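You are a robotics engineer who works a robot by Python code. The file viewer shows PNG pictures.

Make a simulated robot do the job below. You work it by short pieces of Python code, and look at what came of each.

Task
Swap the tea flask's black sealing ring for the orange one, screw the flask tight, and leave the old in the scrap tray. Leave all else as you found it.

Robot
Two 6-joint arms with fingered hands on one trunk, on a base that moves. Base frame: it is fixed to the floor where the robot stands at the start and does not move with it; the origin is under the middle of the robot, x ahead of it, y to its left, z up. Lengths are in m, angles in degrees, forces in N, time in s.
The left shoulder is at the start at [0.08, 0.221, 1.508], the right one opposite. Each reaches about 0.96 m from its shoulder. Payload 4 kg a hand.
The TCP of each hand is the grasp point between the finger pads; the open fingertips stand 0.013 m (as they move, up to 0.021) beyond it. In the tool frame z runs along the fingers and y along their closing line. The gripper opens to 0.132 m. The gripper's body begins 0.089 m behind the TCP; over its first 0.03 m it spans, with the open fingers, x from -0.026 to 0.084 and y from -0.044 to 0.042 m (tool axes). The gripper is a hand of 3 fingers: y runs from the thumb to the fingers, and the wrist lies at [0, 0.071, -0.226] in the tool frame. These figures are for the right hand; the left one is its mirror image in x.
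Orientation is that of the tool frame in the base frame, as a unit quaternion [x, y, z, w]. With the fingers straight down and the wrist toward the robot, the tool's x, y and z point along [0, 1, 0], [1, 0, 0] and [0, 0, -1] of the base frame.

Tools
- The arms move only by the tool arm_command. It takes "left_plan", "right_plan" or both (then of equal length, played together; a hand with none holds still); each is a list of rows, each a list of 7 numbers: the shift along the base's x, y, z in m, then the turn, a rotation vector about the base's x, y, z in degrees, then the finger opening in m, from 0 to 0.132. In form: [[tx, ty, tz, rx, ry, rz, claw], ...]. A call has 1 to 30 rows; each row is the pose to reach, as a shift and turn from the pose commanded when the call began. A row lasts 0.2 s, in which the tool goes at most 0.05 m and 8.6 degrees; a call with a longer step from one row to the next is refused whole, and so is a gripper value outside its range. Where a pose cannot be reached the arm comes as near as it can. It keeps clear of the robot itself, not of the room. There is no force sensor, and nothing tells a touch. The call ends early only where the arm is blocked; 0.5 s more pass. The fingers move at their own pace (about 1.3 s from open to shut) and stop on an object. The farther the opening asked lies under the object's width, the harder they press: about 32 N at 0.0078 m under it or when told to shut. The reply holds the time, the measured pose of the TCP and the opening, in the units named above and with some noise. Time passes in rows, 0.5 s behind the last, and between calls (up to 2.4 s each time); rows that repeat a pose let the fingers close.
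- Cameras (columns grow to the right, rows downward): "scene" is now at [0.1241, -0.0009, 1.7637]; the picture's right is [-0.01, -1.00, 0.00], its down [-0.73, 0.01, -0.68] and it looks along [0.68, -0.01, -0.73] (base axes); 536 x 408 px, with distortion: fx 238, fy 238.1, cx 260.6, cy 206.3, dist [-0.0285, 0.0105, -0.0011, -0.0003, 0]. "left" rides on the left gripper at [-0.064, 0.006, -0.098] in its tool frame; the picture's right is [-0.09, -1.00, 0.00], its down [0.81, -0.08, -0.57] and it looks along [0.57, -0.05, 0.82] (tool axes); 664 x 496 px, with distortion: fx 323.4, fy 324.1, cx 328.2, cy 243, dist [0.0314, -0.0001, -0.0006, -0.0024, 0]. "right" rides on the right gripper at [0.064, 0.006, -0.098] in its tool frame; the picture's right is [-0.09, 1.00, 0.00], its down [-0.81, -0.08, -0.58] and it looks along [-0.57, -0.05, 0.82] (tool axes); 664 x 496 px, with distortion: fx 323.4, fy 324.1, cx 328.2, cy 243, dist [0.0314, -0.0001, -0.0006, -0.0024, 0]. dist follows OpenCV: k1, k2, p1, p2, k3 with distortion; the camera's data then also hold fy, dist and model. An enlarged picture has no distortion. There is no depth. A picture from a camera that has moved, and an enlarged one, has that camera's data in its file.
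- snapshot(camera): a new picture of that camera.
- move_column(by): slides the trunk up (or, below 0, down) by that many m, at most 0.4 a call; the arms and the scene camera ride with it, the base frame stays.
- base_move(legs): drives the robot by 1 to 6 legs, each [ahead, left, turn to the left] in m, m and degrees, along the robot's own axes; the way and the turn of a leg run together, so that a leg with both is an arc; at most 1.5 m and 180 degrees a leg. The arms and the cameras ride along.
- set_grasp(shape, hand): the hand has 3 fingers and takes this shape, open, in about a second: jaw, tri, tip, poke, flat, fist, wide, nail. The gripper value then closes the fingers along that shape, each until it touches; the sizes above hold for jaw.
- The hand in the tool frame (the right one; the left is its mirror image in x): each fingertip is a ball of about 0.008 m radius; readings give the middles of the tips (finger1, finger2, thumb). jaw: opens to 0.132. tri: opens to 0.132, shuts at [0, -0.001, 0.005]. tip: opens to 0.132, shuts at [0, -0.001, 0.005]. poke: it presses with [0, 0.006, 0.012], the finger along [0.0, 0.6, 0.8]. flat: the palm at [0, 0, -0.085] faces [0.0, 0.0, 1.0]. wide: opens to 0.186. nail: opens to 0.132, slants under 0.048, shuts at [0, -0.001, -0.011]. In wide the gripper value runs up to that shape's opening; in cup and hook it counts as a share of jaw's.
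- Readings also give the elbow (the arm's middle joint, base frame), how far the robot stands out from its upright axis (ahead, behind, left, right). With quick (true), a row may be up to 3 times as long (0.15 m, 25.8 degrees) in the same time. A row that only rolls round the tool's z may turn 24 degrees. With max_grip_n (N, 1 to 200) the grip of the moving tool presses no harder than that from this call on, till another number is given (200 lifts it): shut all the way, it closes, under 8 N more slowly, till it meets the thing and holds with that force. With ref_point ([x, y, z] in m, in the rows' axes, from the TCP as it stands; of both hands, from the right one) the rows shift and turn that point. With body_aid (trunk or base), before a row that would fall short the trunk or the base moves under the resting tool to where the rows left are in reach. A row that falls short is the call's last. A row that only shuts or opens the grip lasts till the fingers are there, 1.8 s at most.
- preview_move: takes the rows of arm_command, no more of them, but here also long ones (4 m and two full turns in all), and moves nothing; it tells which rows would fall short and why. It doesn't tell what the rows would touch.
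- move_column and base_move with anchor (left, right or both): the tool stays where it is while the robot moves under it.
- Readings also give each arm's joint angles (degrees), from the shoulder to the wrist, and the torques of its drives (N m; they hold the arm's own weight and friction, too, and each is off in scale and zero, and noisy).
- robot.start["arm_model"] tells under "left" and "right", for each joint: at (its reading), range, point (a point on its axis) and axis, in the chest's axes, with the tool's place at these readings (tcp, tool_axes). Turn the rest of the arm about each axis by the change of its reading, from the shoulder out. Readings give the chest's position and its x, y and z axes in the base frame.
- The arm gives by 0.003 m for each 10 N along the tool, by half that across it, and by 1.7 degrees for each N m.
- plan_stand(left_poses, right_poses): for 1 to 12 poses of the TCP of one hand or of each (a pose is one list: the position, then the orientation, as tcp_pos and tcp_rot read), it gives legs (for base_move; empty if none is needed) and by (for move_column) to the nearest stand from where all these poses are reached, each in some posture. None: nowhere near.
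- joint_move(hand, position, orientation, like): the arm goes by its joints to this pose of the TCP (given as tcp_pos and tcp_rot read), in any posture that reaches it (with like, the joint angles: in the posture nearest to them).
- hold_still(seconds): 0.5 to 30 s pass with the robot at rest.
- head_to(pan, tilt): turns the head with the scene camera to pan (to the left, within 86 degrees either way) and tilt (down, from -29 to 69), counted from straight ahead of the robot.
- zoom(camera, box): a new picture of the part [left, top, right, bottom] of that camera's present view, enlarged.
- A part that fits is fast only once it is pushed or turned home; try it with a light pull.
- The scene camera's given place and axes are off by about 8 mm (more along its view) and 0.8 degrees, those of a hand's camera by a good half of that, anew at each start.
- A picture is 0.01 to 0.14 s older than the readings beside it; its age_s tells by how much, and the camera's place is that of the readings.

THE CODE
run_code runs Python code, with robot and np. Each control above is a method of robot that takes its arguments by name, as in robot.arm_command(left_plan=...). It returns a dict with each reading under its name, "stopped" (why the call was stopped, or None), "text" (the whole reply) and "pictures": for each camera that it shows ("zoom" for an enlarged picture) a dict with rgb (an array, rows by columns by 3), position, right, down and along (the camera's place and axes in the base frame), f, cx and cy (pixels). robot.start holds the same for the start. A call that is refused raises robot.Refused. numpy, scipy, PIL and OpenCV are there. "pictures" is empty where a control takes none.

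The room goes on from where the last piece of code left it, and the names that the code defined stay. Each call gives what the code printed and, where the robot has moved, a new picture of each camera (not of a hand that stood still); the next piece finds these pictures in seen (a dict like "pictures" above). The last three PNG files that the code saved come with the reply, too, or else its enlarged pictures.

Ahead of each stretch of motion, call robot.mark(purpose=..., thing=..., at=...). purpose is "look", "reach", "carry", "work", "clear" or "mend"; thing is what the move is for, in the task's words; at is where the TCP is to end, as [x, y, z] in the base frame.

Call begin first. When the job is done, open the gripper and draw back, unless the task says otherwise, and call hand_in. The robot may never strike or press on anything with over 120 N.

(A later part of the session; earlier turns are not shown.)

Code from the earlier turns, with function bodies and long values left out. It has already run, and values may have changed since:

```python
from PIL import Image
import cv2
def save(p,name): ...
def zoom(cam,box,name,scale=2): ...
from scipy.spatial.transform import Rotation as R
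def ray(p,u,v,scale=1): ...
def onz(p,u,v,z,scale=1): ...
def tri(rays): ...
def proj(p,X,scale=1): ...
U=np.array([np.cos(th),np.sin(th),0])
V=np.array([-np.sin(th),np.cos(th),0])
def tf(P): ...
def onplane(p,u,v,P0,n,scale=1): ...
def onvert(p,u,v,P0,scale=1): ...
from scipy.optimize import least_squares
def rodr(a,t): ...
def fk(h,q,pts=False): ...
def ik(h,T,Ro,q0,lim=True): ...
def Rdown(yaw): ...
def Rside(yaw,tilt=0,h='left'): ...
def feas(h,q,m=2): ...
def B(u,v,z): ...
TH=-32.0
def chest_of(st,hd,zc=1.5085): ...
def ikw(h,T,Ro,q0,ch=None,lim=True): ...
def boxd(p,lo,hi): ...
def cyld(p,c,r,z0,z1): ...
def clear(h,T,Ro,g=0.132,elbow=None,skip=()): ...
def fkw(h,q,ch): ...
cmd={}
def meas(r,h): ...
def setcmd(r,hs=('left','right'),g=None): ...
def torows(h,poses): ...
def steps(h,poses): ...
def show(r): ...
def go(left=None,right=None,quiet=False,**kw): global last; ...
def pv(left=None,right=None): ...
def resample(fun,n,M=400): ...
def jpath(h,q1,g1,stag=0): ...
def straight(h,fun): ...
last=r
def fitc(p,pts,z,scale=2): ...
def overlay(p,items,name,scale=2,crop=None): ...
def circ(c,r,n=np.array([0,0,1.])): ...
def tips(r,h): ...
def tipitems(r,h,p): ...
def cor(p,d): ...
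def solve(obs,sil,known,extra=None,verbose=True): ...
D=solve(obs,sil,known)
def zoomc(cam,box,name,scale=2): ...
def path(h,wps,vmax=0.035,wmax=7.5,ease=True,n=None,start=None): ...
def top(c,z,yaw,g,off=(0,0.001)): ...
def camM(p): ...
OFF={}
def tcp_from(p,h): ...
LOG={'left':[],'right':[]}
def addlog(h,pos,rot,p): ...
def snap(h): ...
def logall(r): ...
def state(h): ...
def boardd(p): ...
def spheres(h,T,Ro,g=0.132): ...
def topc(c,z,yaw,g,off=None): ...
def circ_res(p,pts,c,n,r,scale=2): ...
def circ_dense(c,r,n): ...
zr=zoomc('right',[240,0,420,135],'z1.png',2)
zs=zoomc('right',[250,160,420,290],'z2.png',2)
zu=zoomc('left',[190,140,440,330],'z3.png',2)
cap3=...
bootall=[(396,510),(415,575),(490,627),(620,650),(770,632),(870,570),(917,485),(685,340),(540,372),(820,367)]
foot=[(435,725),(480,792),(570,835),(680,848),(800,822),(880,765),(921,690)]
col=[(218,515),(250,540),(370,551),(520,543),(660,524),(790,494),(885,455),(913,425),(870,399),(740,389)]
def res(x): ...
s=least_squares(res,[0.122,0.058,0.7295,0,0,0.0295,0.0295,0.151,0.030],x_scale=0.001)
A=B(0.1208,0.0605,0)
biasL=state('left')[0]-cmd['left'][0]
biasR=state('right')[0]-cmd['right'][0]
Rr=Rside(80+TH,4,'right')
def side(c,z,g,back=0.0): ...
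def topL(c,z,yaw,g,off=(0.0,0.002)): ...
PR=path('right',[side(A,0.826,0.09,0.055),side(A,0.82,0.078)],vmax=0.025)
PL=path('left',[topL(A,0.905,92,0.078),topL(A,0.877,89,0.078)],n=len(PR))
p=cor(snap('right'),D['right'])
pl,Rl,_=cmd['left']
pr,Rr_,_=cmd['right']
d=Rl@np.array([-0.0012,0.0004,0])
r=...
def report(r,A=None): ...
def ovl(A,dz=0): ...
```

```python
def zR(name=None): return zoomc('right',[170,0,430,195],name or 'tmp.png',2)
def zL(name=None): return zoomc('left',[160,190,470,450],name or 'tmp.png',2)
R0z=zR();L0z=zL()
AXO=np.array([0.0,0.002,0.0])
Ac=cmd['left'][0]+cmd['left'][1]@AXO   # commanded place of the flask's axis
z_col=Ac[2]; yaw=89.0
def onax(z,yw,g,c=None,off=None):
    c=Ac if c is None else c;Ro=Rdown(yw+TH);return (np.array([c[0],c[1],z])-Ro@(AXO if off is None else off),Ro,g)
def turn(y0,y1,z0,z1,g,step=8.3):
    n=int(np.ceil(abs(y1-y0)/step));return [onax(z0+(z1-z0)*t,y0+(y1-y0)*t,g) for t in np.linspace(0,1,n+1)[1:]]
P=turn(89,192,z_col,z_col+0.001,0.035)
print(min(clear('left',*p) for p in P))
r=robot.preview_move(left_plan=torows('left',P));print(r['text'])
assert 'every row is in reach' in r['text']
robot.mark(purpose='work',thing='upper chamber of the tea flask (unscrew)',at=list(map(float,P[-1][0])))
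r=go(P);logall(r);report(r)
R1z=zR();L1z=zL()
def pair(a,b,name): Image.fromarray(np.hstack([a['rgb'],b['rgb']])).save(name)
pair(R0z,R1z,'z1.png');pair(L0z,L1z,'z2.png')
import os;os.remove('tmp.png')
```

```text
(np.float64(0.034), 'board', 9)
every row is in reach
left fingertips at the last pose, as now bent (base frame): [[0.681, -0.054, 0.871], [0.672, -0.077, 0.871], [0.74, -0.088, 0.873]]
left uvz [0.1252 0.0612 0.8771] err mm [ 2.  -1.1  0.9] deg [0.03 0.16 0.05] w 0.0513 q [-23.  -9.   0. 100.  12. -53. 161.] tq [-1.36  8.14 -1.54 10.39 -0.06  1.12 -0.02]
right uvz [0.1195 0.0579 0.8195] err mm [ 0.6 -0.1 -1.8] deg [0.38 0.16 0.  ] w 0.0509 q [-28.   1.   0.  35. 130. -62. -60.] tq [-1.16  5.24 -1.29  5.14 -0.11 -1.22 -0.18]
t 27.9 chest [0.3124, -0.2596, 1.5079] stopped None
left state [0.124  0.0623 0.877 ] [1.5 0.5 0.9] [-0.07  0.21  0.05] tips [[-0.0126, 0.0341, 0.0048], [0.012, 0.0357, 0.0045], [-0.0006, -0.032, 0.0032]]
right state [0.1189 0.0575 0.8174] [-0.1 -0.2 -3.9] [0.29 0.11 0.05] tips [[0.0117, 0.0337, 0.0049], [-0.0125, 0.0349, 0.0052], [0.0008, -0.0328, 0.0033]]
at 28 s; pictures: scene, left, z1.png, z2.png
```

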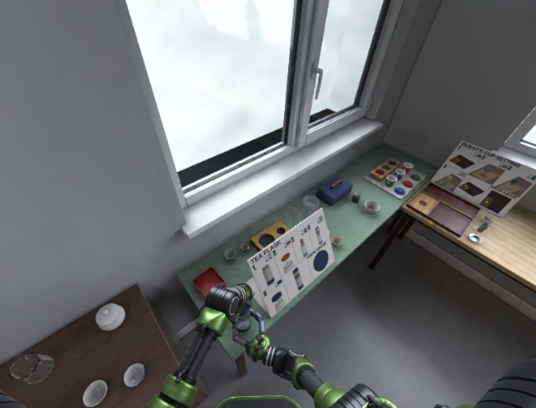

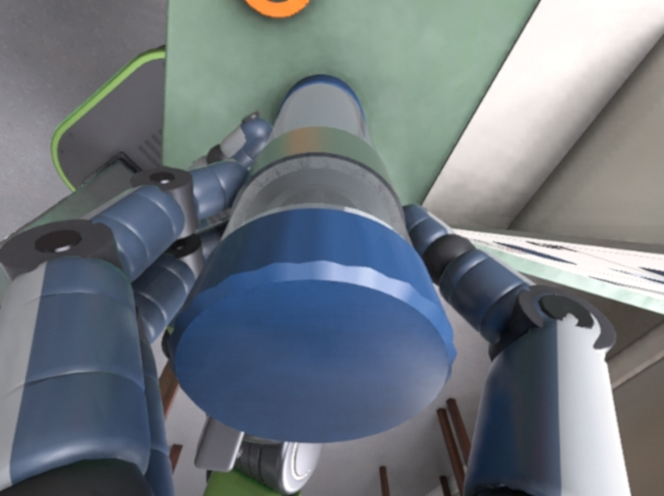

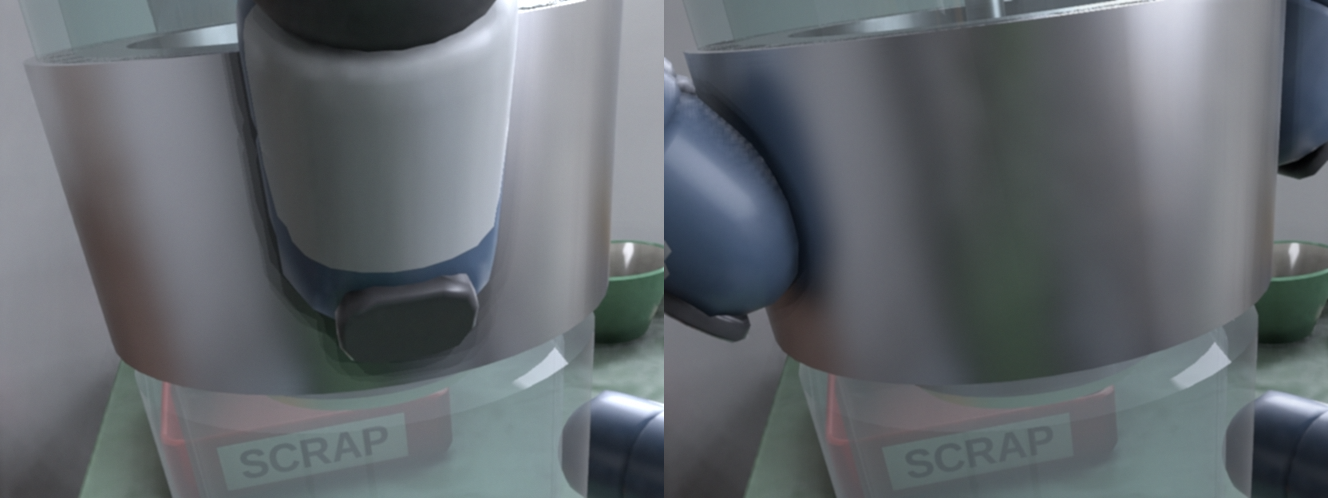

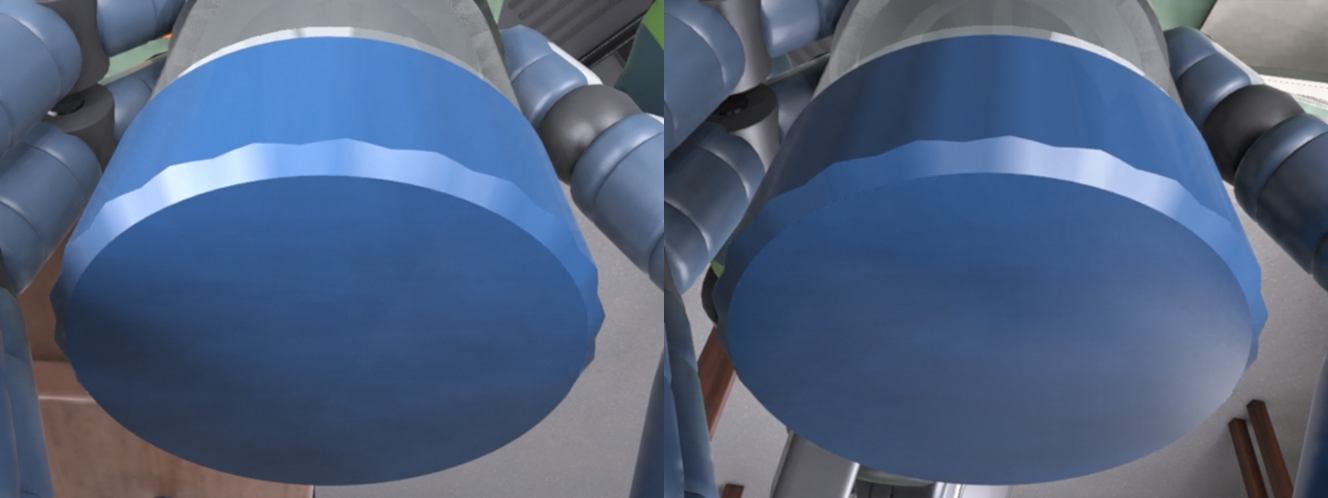

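```python
total=103;zc_now=z_col+0.001
def cycle(yA,yB,z0,z1,back=15,step=8.3,gopen=0.072):
    """let go, turn back to yA, grip at z0, turn to yB while going to z1"""
    p,Ro,_=cmd['left'];yc=yaw_now
    zc0=(p+Ro@AXO)[2]
    P=[(p,Ro,gopen)]+turn(yc,yA,zc0,z0,gopen,back)
    P+=[onax(z0,yA,gopen),onax(z0,yA,0.035)]+turn(yA,yB,z0,z1,0.035,step)
    return P
yaw_now=192
P=cycle(88,195,zc_now,zc_now+0.003)
print(len(P))
r=robot.preview_move(left_plan=torows('left',P));print(r['text'])
assert 'every row is in reach' in r['text']
try:
    r=go(P)
except robot.Refused as e:
    print('refused',e)
else:
    yaw_now=195;total+=107;logall(r);report(r)
    R2z=zR();L2z=zL();pair(R1z,R2z,'z1.png');pair(L1z,L2z,'z2.png');os.remove('tmp.png')
```

```text
23
every row is in reach
left fingertips at the last pose, as now bent (base frame): [[0.679, -0.056, 0.874], [0.672, -0.078, 0.874], [0.739, -0.086, 0.876]]
left uvz [0.1248 0.062  0.8771] err mm [ 1.9 -0.3 -2.1] deg [ 0.23 -0.12  0.17] w 0.0506 q [-24.  -9.   0. 101.   8. -52. 166.] tq [-1.31  7.41 -1.83 11.45  0.45  1.08  0.33]
right uvz [0.1196 0.0571 0.8197] err mm [ 0.2 -0.8 -1.6] deg [0.38 0.16 0.  ] w 0.0509 q [-28.   1.   0.  35. 130. -62. -61.] tq [-0.81  5.96 -1.49  4.66  0.   -0.72 -0.03]
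t 34.9 chest [0.3128, -0.2596, 1.5079] stopped None
left state [0.1246 0.0607 0.8778] [ 1.1 -1.3 -1.3] [ 0.24 -0.1   0.22] tips [[-0.0126, 0.0341, 0.0048], [0.012, 0.0357, 0.0045], [-0.0006, -0.032, 0.0032]]
right state [0.1194 0.0573 0.8193] [ 0.2 -0.6 -2. ] [0.15 0.15 0.08] tips [[0.0117, 0.0337, 0.0049], [-0.0124, 0.0345, 0.0045], [0.0008, -0.0328, 0.0033]]
at 35 s; pictures: scene, left, z1.png, z2.png
```

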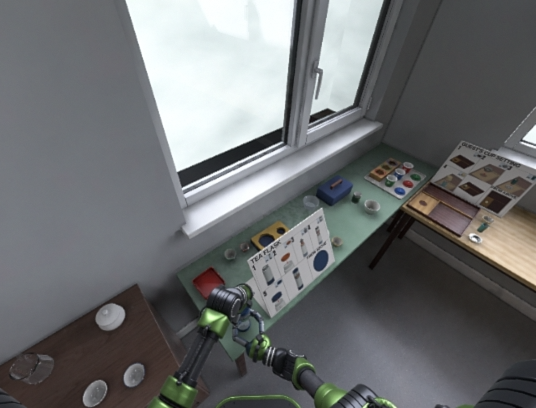

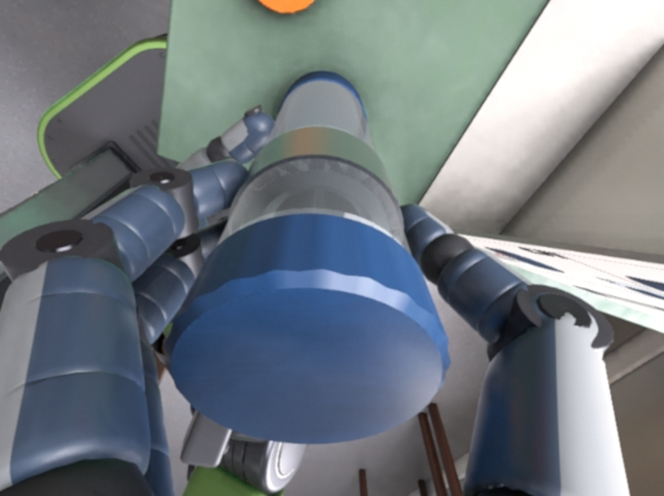

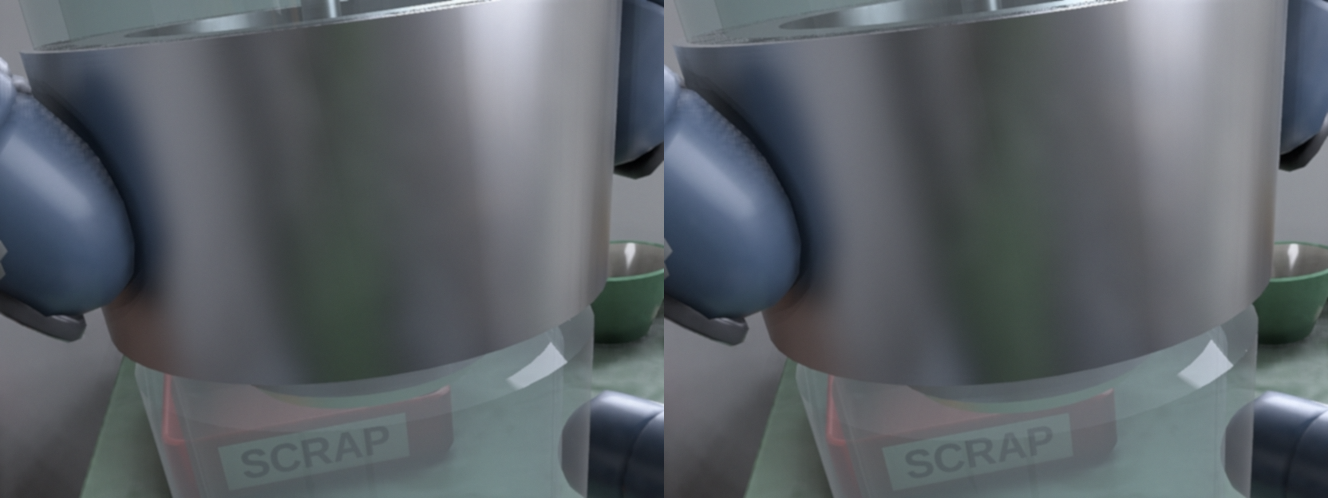

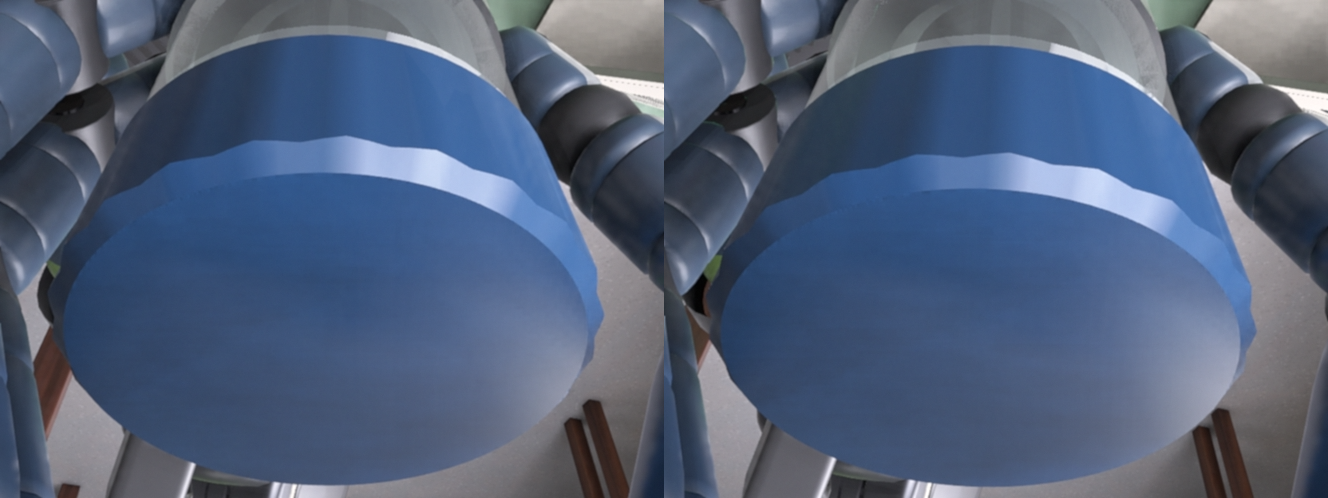

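```python
def stroke(yA,yB,z0,z1,**kw):
    global yaw_now,total,Rprev,Lprev
    P=cycle(yA,yB,z0,z1,**kw)
    r=go(P);yaw_now=yB;total+=yB-yA;logall(r);report(r);print('total',total)
    Rn=zR();Ln=zL();pair(Rprev,Rn,'z1.png');pair(Lprev,Ln,'z2.png');os.remove('tmp.png');Rprev,Lprev=Rn,Ln
    return r
Rprev,Lprev=R2z,L2z
r=stroke(88,195,z_col+0.002,z_col+0.005)
```

```text
left uvz [0.1222 0.0613 0.8779] err mm [-0.6  0.5 -2.3] deg [ 0.07 -0.09 -0.09] w 0.0511 q [-24.  -9.   0. 101.   9. -52. 166.] tq [-1.09  6.36 -1.91 11.58  0.38  0.84  0.29]
right uvz [0.1192 0.057  0.8197] err mm [-0.1 -0.7 -1.6] deg [0.38 0.16 0.  ] w 0.0511 q [-28.   1.   0.  35. 130. -62. -61.] tq [-0.45  5.54 -1.43  5.43  0.05 -0.65 -0.01]
t 42.0 chest [0.3126, -0.2596, 1.5079] stopped None
left state [0.1234 0.0604 0.8788] [ 0.  -0.9 -1.4] [ 0.14 -0.19  0.01] tips [[-0.0126, 0.0341, 0.0048], [0.0124, 0.0349, 0.0054], [-0.0006, -0.032, 0.0032]]
right state [0.1191 0.0572 0.8193] [-0.1 -0.5 -2. ] [0.15 0.14 0.09] tips [[0.0117, 0.0337, 0.0049], [-0.0124, 0.0345, 0.0045], [0.0008, -0.0328, 0.0033]]
total 317
at 42 s; pictures: scene, z1.png, z2.png
```

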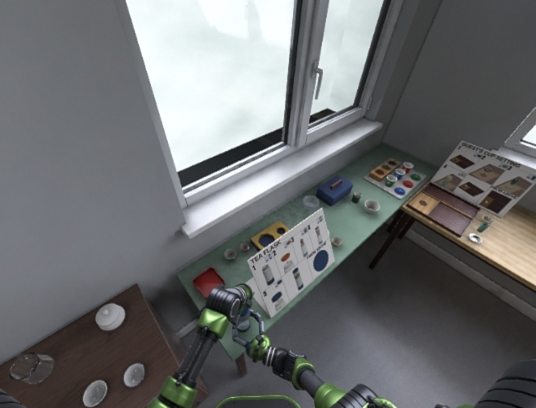

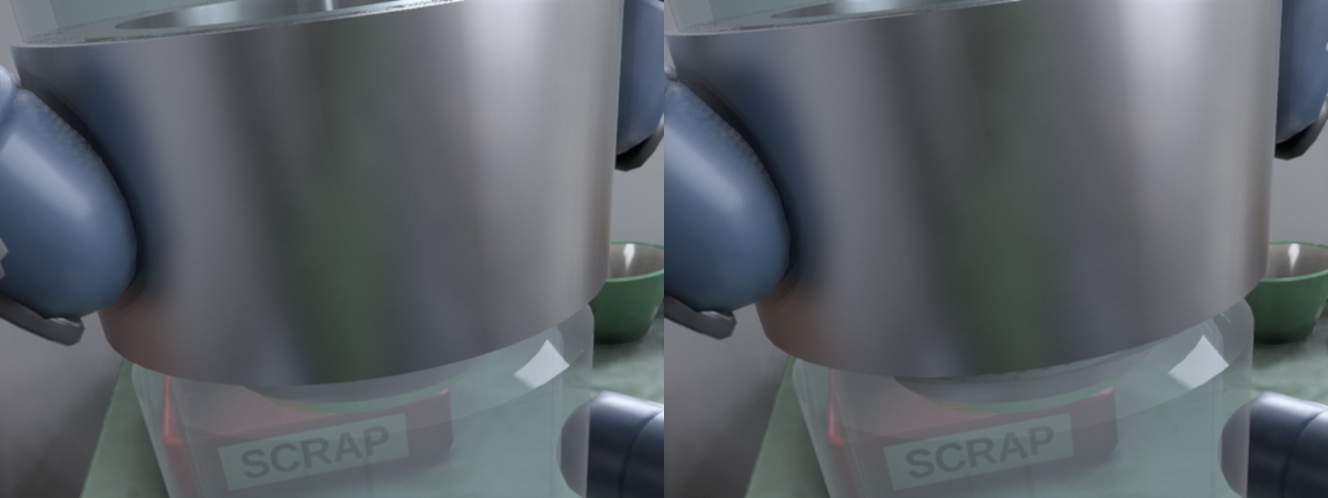

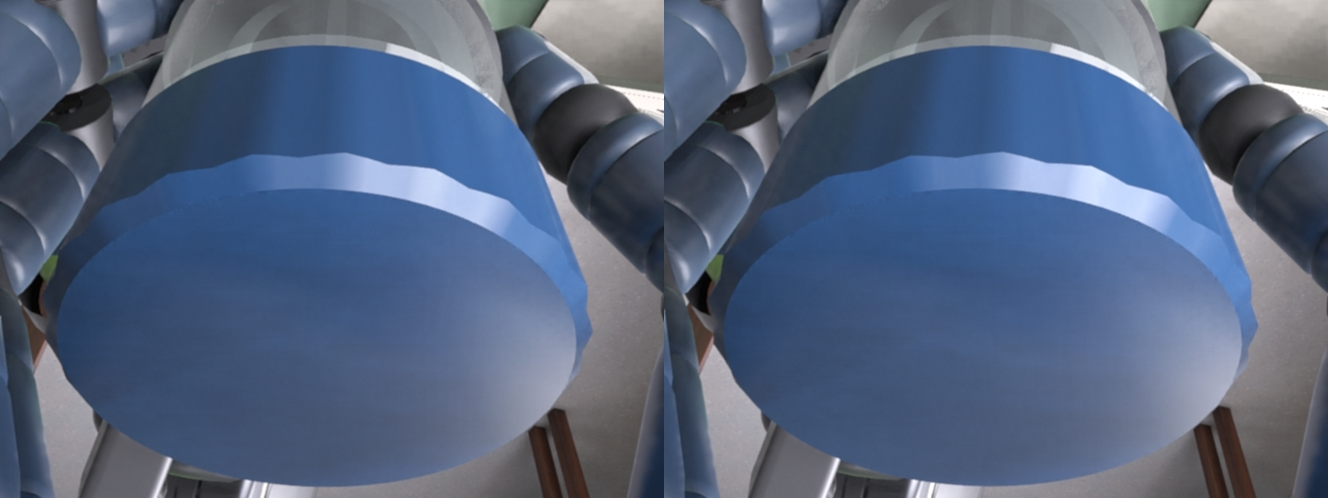

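```python
r=stroke(88,195,z_col+0.003,z_col+0.006)
p=cor(snap('right'),D['right'])
overlay(p,[(circ([A[0],A[1],z],r_),(255,255,0)) for z,r_ in [(0.8822+0.0035,0.030),(0.853+0.0035,0.030),(0.7597,0.0297),(0.731,0.0295)]],'z3.png')
```

```text
left uvz [0.1236 0.0616 0.8789] err mm [ 0.7  0.  -2.3] deg [ 0.09  0.07 -0.09] w 0.0511 q [-23.  -9.   0. 101.   9. -53. 166.] tq [-1.08  7.81 -2.03 11.99  0.34  0.87  0.25]
right uvz [0.1201 0.0576 0.8201] err mm [ 0.9 -0.7 -1.2] deg [ 0.3  -0.05  0.01] w 0.0511 q [-28.   1.   0.  36. 130. -62. -61.] tq [-0.56  4.99 -1.45  4.37  0.14 -0.24  0.17]
t 49.1 chest [0.3127, -0.2595, 1.5079] stopped None
left state [0.1223 0.0628 0.8799] [ 0.3  1.8 -1.2] [0.07 0.02 0.14] tips [[-0.0126, 0.0341, 0.0048], [0.0123, 0.0342, 0.0046], [-0.0006, -0.032, 0.0032]]
right state [0.1193 0.0576 0.8197] [ 0.3 -0.2 -1.6] [0.19 0.1  0.09] tips [[0.0117, 0.0337, 0.0049], [-0.0124, 0.0345, 0.0045], [0.0008, -0.0328, 0.0033]]
total 424
at 49 s; pictures: scene, z1.png, z2.png, z3.png
```

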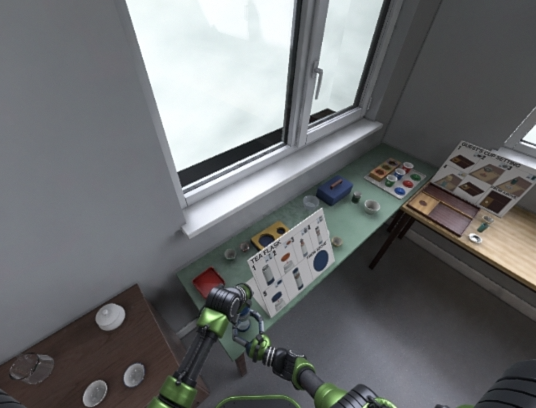

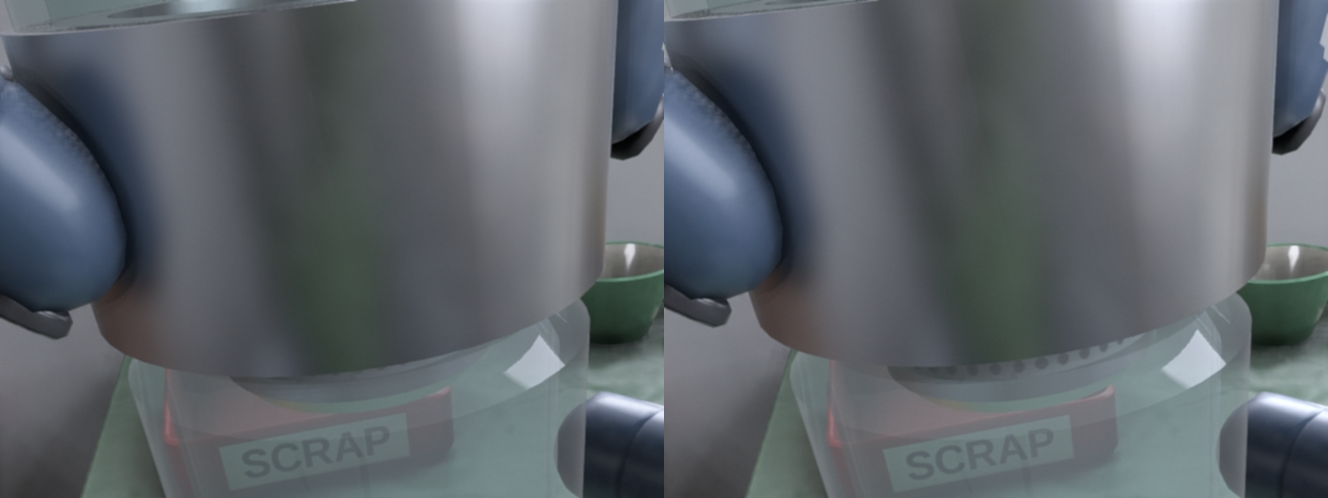

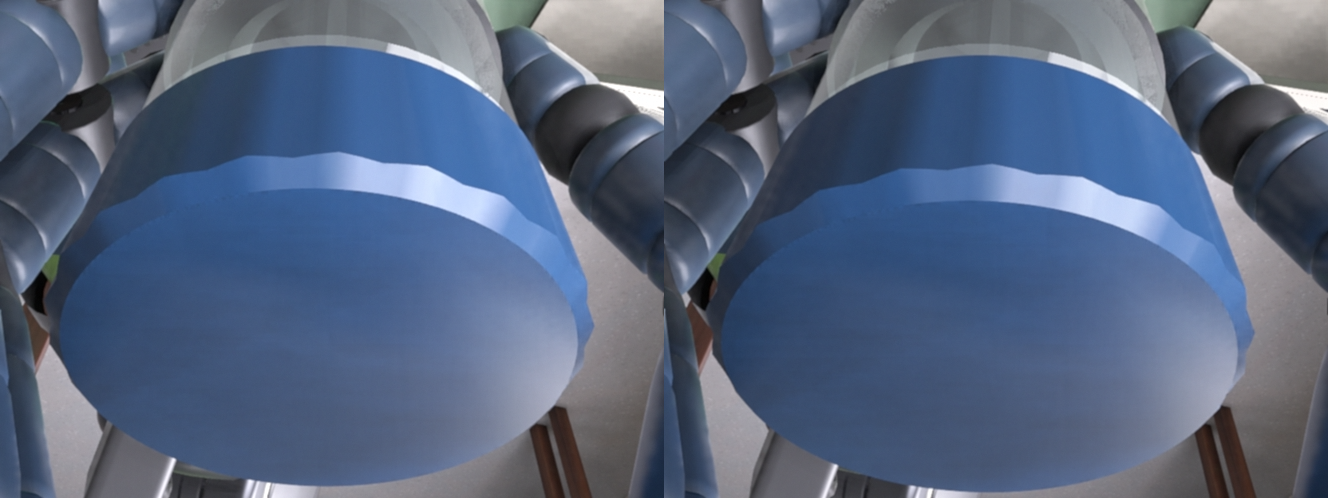

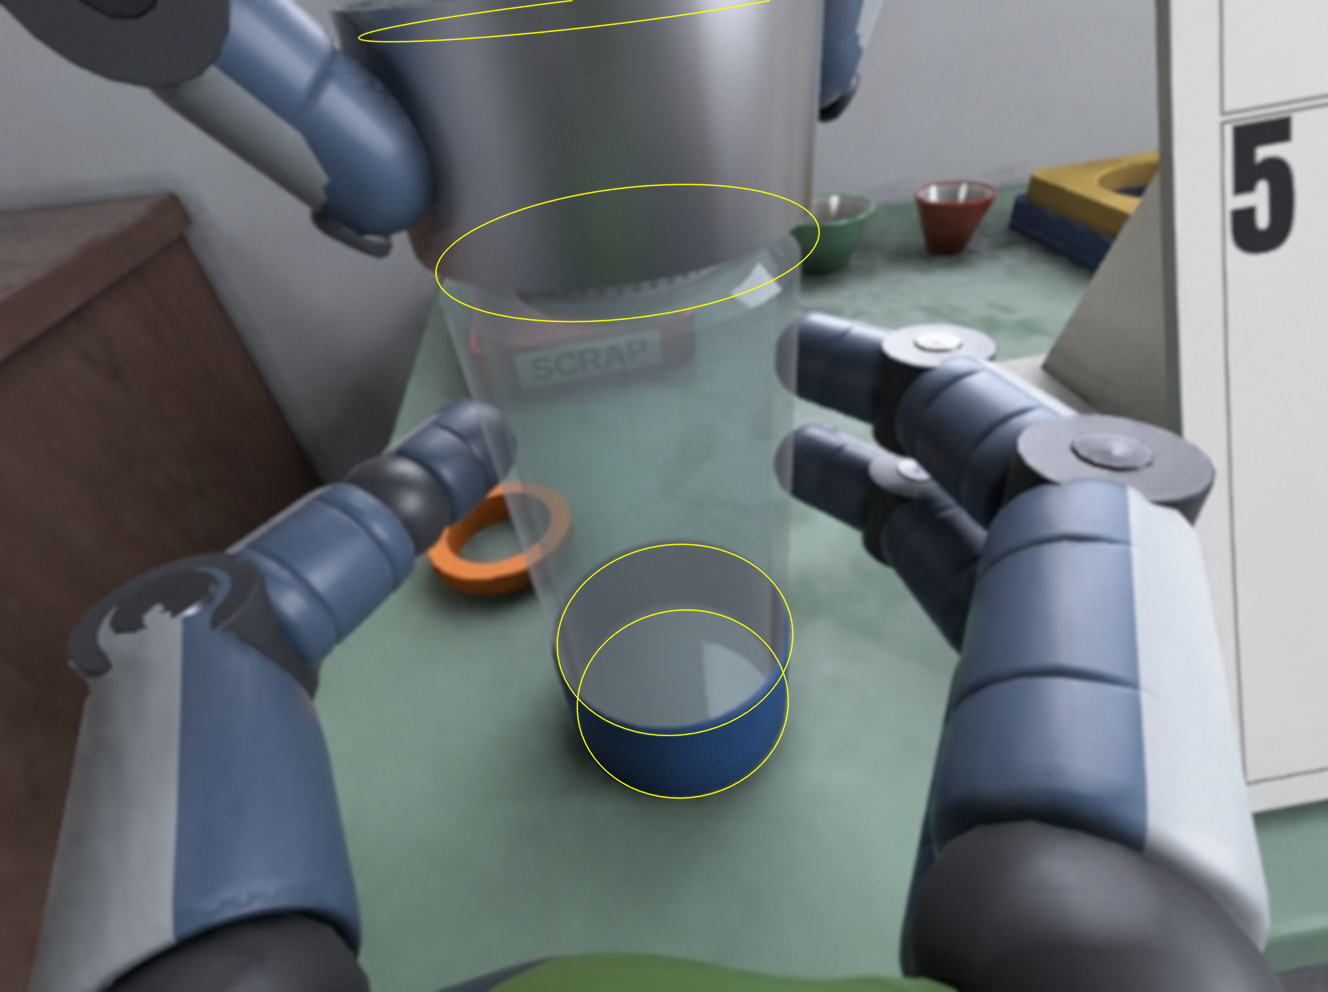

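```python
Ac=Ac+0.0008*V;AXO=np.array([0,0.0028,0])
r=stroke(88,195,z_col+0.0045,z_col+0.008)
```

```text
left uvz [0.1247 0.0636 0.8819] err mm [ 1.6  0.7 -1.3] deg [0.25 0.04 0.01] w 0.0517 q [-23.  -9.   0. 101.   9. -53. 166.] tq [-1.72 10.43 -1.92 12.27  0.52  1.79  0.36]
right uvz [0.12   0.0576 0.8193] err mm [ 0.9 -0.6 -2. ] deg [ 0.41  0.08 -0.18] w 0.0506 q [-28.   1.   0.  35. 130. -62. -60.] tq [-1.89  4.92 -1.5   4.21 -0.65 -0.93 -0.04]
t 56.2 chest [0.3126, -0.2596, 1.5079] stopped None
left state [0.1242 0.0627 0.8817] [ 0.6  0.2 -1.5] [0.21 0.06 0.03] tips [[-0.0126, 0.0341, 0.0048], [0.0123, 0.0342, 0.0046], [-0.0003, -0.0333, 0.0022]]
right state [0.1205 0.0584 0.8182] [ 1.7 -0.2 -3.1] [ 0.4   0.12 -0.04] tips [[0.0117, 0.0337, 0.0049], [-0.0124, 0.0345, 0.0045], [0.0001, -0.0328, 0.0041]]
total 531
at 56 s; pictures: scene, z1.png, z2.png
```

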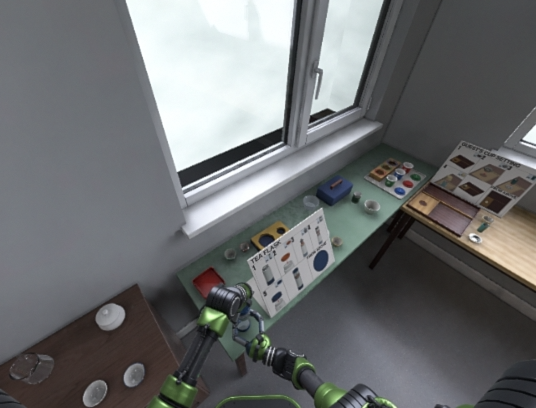

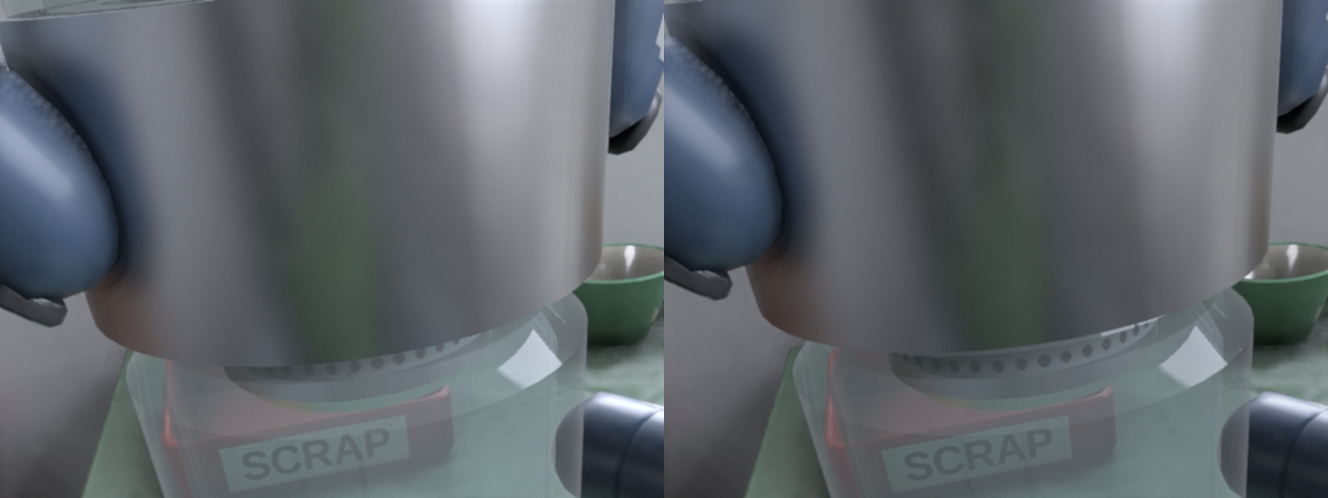

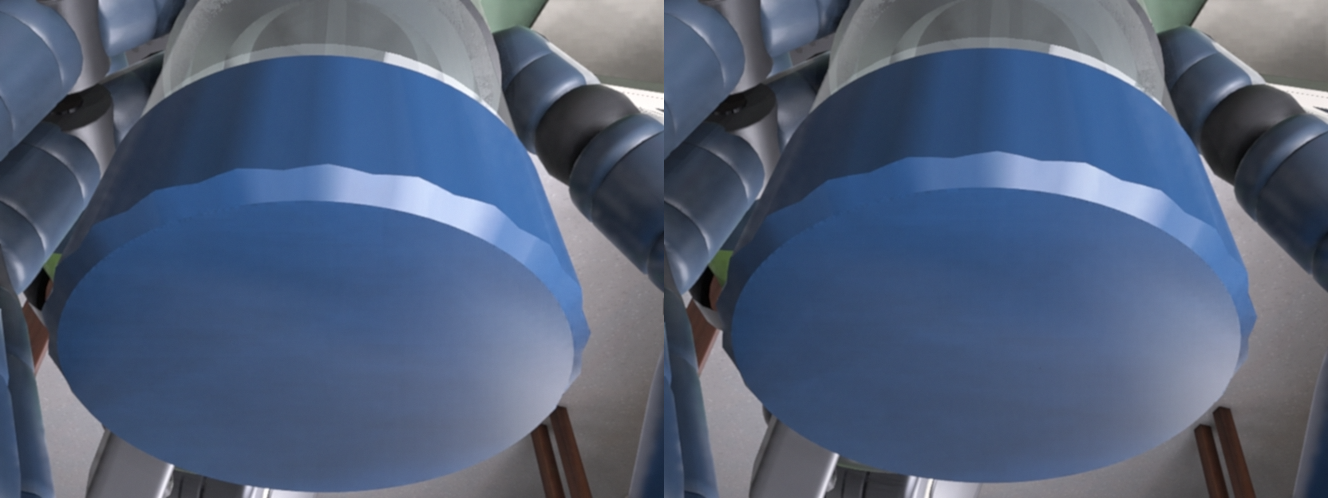

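```python
P=[onax(z_col+0.010,197,0.035),onax(z_col+0.012,198,0.035)]
r=go(P);yaw_now=198;total+=3;report(r)
Rn=zR();Ln=zL();pair(Rprev,Rn,'z1.png');pair(Lprev,Ln,'z2.png');os.remove('tmp.png');Rprev,Lprev=Rn,Ln
```

```text
left uvz [0.1234 0.0635 0.8829] err mm [ 0.4  1.2 -4.3] deg [0.18 0.14 0.19] w 0.0517 q [-24.  -9.   0. 102.   6. -53. 171.] tq [-1.71 10.3  -1.06 13.72  0.55  1.44  0.32]
right uvz [0.1197 0.0585 0.8208] err mm [ 1.   0.3 -0.5] deg [0.52 0.05 0.08] w 0.0508 q [-28.   1.   0.  36. 130. -62. -60.] tq [-1.35  3.18 -1.38  2.88 -0.44  0.34  0.38]
t 57.0 chest [0.3127, -0.2595, 1.5079] stopped None
left state [0.124  0.0624 0.8836] [ 0.3 -0.1 -3.5] [0.25 0.12 0.05] tips [[-0.0126, 0.0341, 0.0048], [0.0123, 0.0342, 0.0046], [-0.0003, -0.0333, 0.0022]]
right state [0.1202 0.058  0.8207] [ 1.3 -0.5 -0.5] [0.5  0.11 0.01] tips [[0.0117, 0.0337, 0.0049], [-0.0124, 0.0345, 0.0045], [0.0001, -0.0328, 0.0041]]
at 57 s; pictures: scene, left, z1.png, z2.png
```

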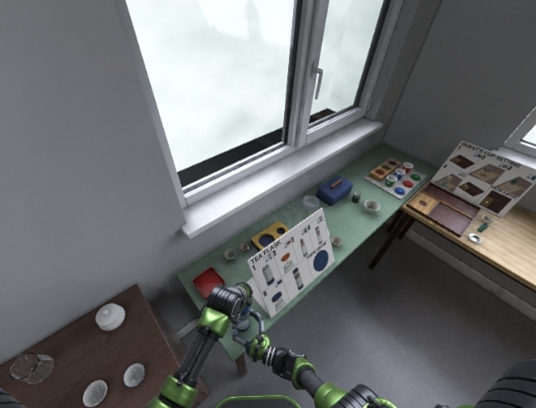

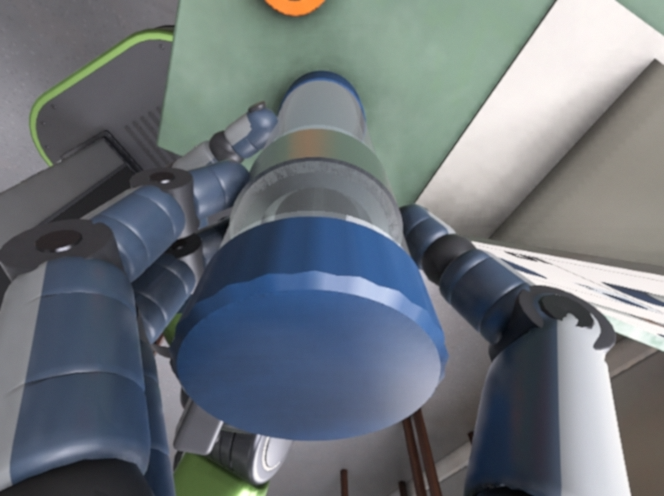

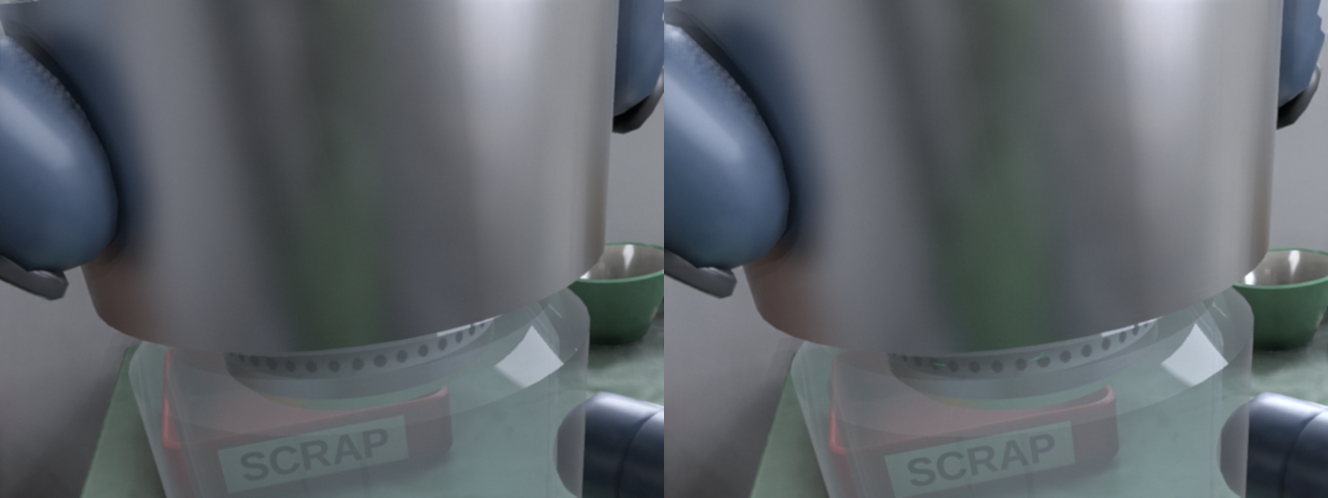

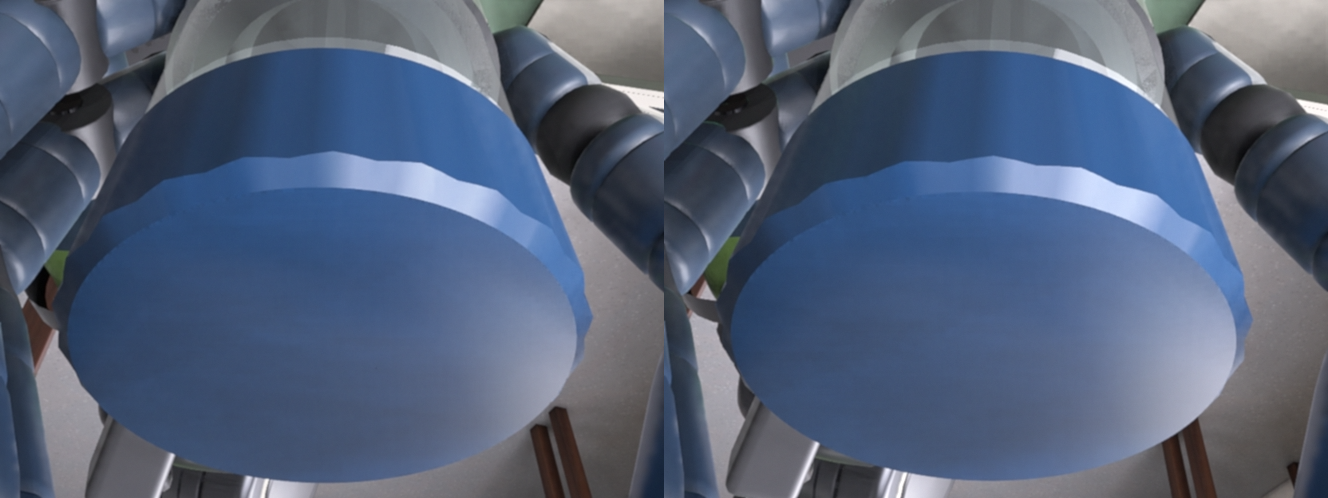

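```python
pre=[onax(z_col+0.0065,197,0.035)]*2
save_cmd=list(cmd['left']);cmd['left']=list(pre[-1]);yaw_now=197
P=pre+cycle(88,195,z_col+0.006,z_col+0.0095);cmd['left']=save_cmd
r=go(P);yaw_now=195;total+=106;logall(r);report(r);print('total',total)
Rn=zR();Ln=zL();pair(Rprev,Rn,'z1.png');pair(Lprev,Ln,'z2.png');os.remove('tmp.png');Rprev,Lprev=Rn,Ln
```

```text
left uvz [0.1237 0.0627 0.8826] err mm [ 0.3  0.4 -2.1] deg [0.25 0.04 0.17] w 0.0507 q [-24.  -9.   0. 102.   9. -53. 166.] tq [-2.02  9.82 -1.91 13.14  0.69  1.54  0.34]
right uvz [0.1199 0.0578 0.8195] err mm [ 0.9 -0.4 -1.8] deg [ 0.34  0.05 -0.1 ] w 0.0513 q [-28.   1.   0.  35. 130. -62. -61.] tq [-1.69  4.81 -1.54  4.21 -0.56 -0.84  0.02]
t 64.5 chest [0.3127, -0.2595, 1.5079] stopped None
left state [0.1237 0.0639 0.8823] [ 0.8  1.5 -2.4] [0.27 0.01 0.14] tips [[-0.0119, 0.0349, 0.0047], [0.0123, 0.0342, 0.0046], [0.0001, -0.0315, 0.0031]]
right state [0.121  0.0591 0.8182] [ 2.5  0.1 -3. ] [ 0.39  0.19 -0.08] tips [[0.0117, 0.0337, 0.0049], [-0.0124, 0.0345, 0.0045], [0.0001, -0.0328, 0.0041]]
total 640
at 64 s; pictures: scene, left, z1.png, z2.png
```

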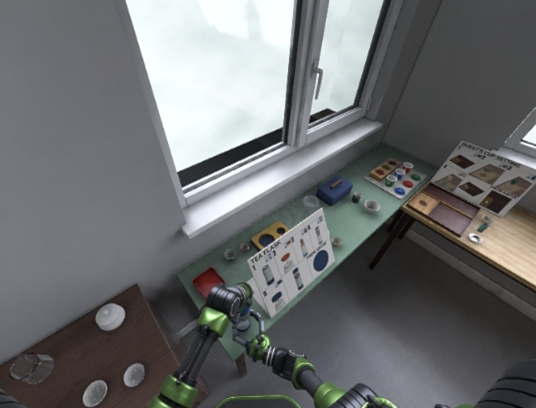

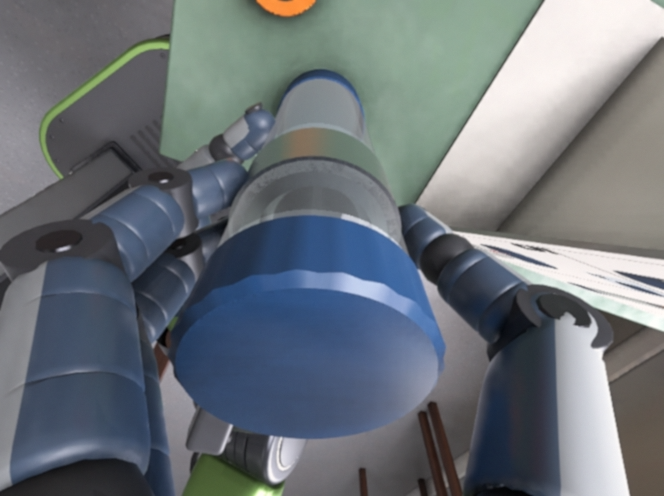

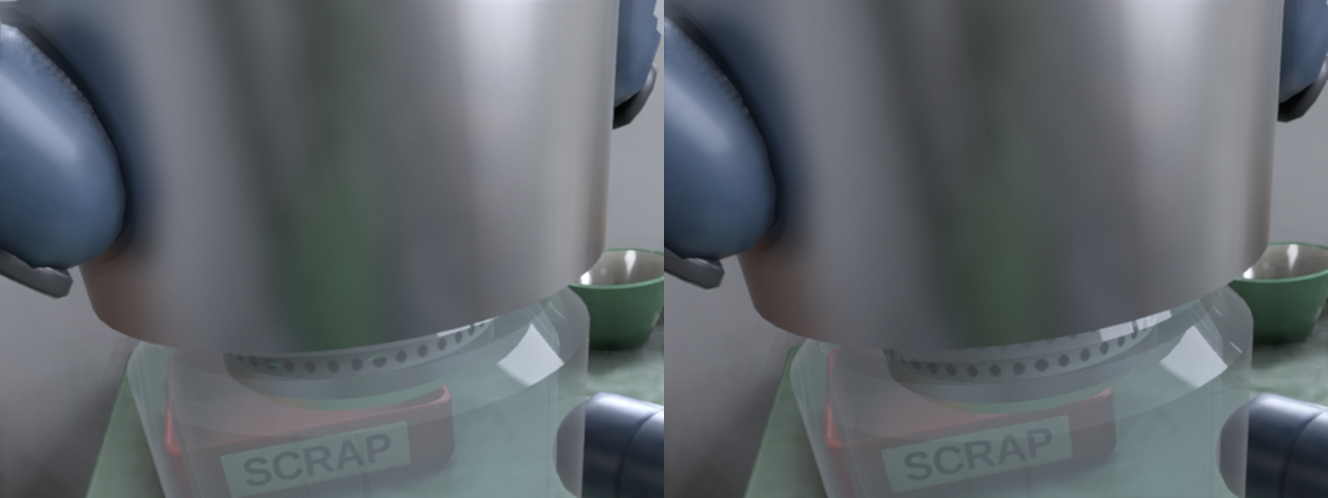

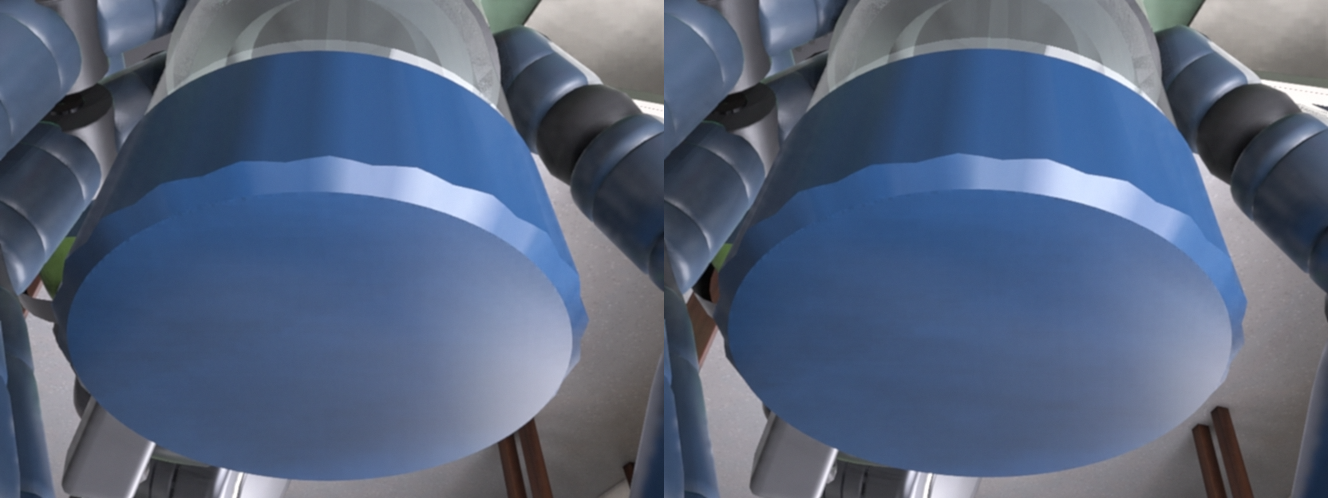

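```python
from scipy.ndimage import map_coordinates,gaussian_filter
def basis(n):
    n=np.array(n,float);n/=np.linalg.norm(n);a=U-n*(U@n);a/=np.linalg.norm(a);return a,np.cross(n,a),n
def cpts(c,r,n,ang):
    a,b,n=basis(n);t=np.radians(ang);return np.array(c)+r*(np.outer(np.cos(t),a)+np.outer(np.sin(t),b))
def edges(p,c,r,n,ang,k=8,thr=2.0,sig=1.0):
    """edge points (unscaled px) near the projected circle, at table headings ang"""
    im=gaussian_filter(p['rgb'].astype(float),(sig,sig,0));uv=proj(p,cpts(c,r,n,ang));uv2=proj(p,cpts(c,r,n,np.array(ang)+0.5));out=[]
    s=np.arange(-k,k+.01,0.25)
    for a,b in zip(uv,uv2):
        t=(b-a)/np.linalg.norm(b-a);nn=np.array([t[1],-t[0]])
        if not(3<a[0]<im.shape[1]-3 and 3<a[1]<im.shape[0]-3): continue
        prof=0
        for o in (-2,-1,0,1,2):
            q=a+o*t+np.outer(s,nn);prof=prof+np.stack([map_coordinates(im[...,ch],[q[:,1],q[:,0]],order=1,mode='nearest') for ch in range(3)],1)/5
        g=np.linalg.norm(prof[4:]-prof[:-4],axis=1);j=g.argmax()
        if g[j]>thr and 0<j<len(g)-1: out.append(a+nn*s[j+2])
    return np.array(out)
def cres(p,pts,c,r,n):
    a,b,n=basis(n);out=[]
    for u,v in pts:
        o,d=ray(p,u,v);X=o+d*((c-o)@n)/(d@n);e=X-c;L=np.linalg.norm(e);e/=L;t=np.cross(n,e);m=np.cross(d,t);m/=np.linalg.norm(m)
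        out.append((L-r)*abs(e@m))
    return np.array(out)
def drawfit(p,circles,ptsl,name,scale=2):
    im=cv2.resize(p['rgb'],None,fx=scale,fy=scale,interpolation=cv2.INTER_CUBIC).copy()
    for c,r_,n in circles: cv2.polylines(im,[np.round(proj(p,circ(c,r_,n),scale)*16).astype(np.int32)],False,(255,255,0),1,cv2.LINE_AA,4)
    for pts in ptsl:
        for u,v in pts: cv2.circle(im,(int((u+.5)*scale),int((v+.5)*scale)),2,(255,0,0),-1)
    Image.fromarray(im).save(name)
Zv=np.array([0,0,1.])
pl_=zL('z1.png');pr_=zR('z2.png');pb_=zoomc('right',[250,255,430,405],'z3.png')
```

```text
at 64 s; pictures: z1.png, z2.png, z3.png
```

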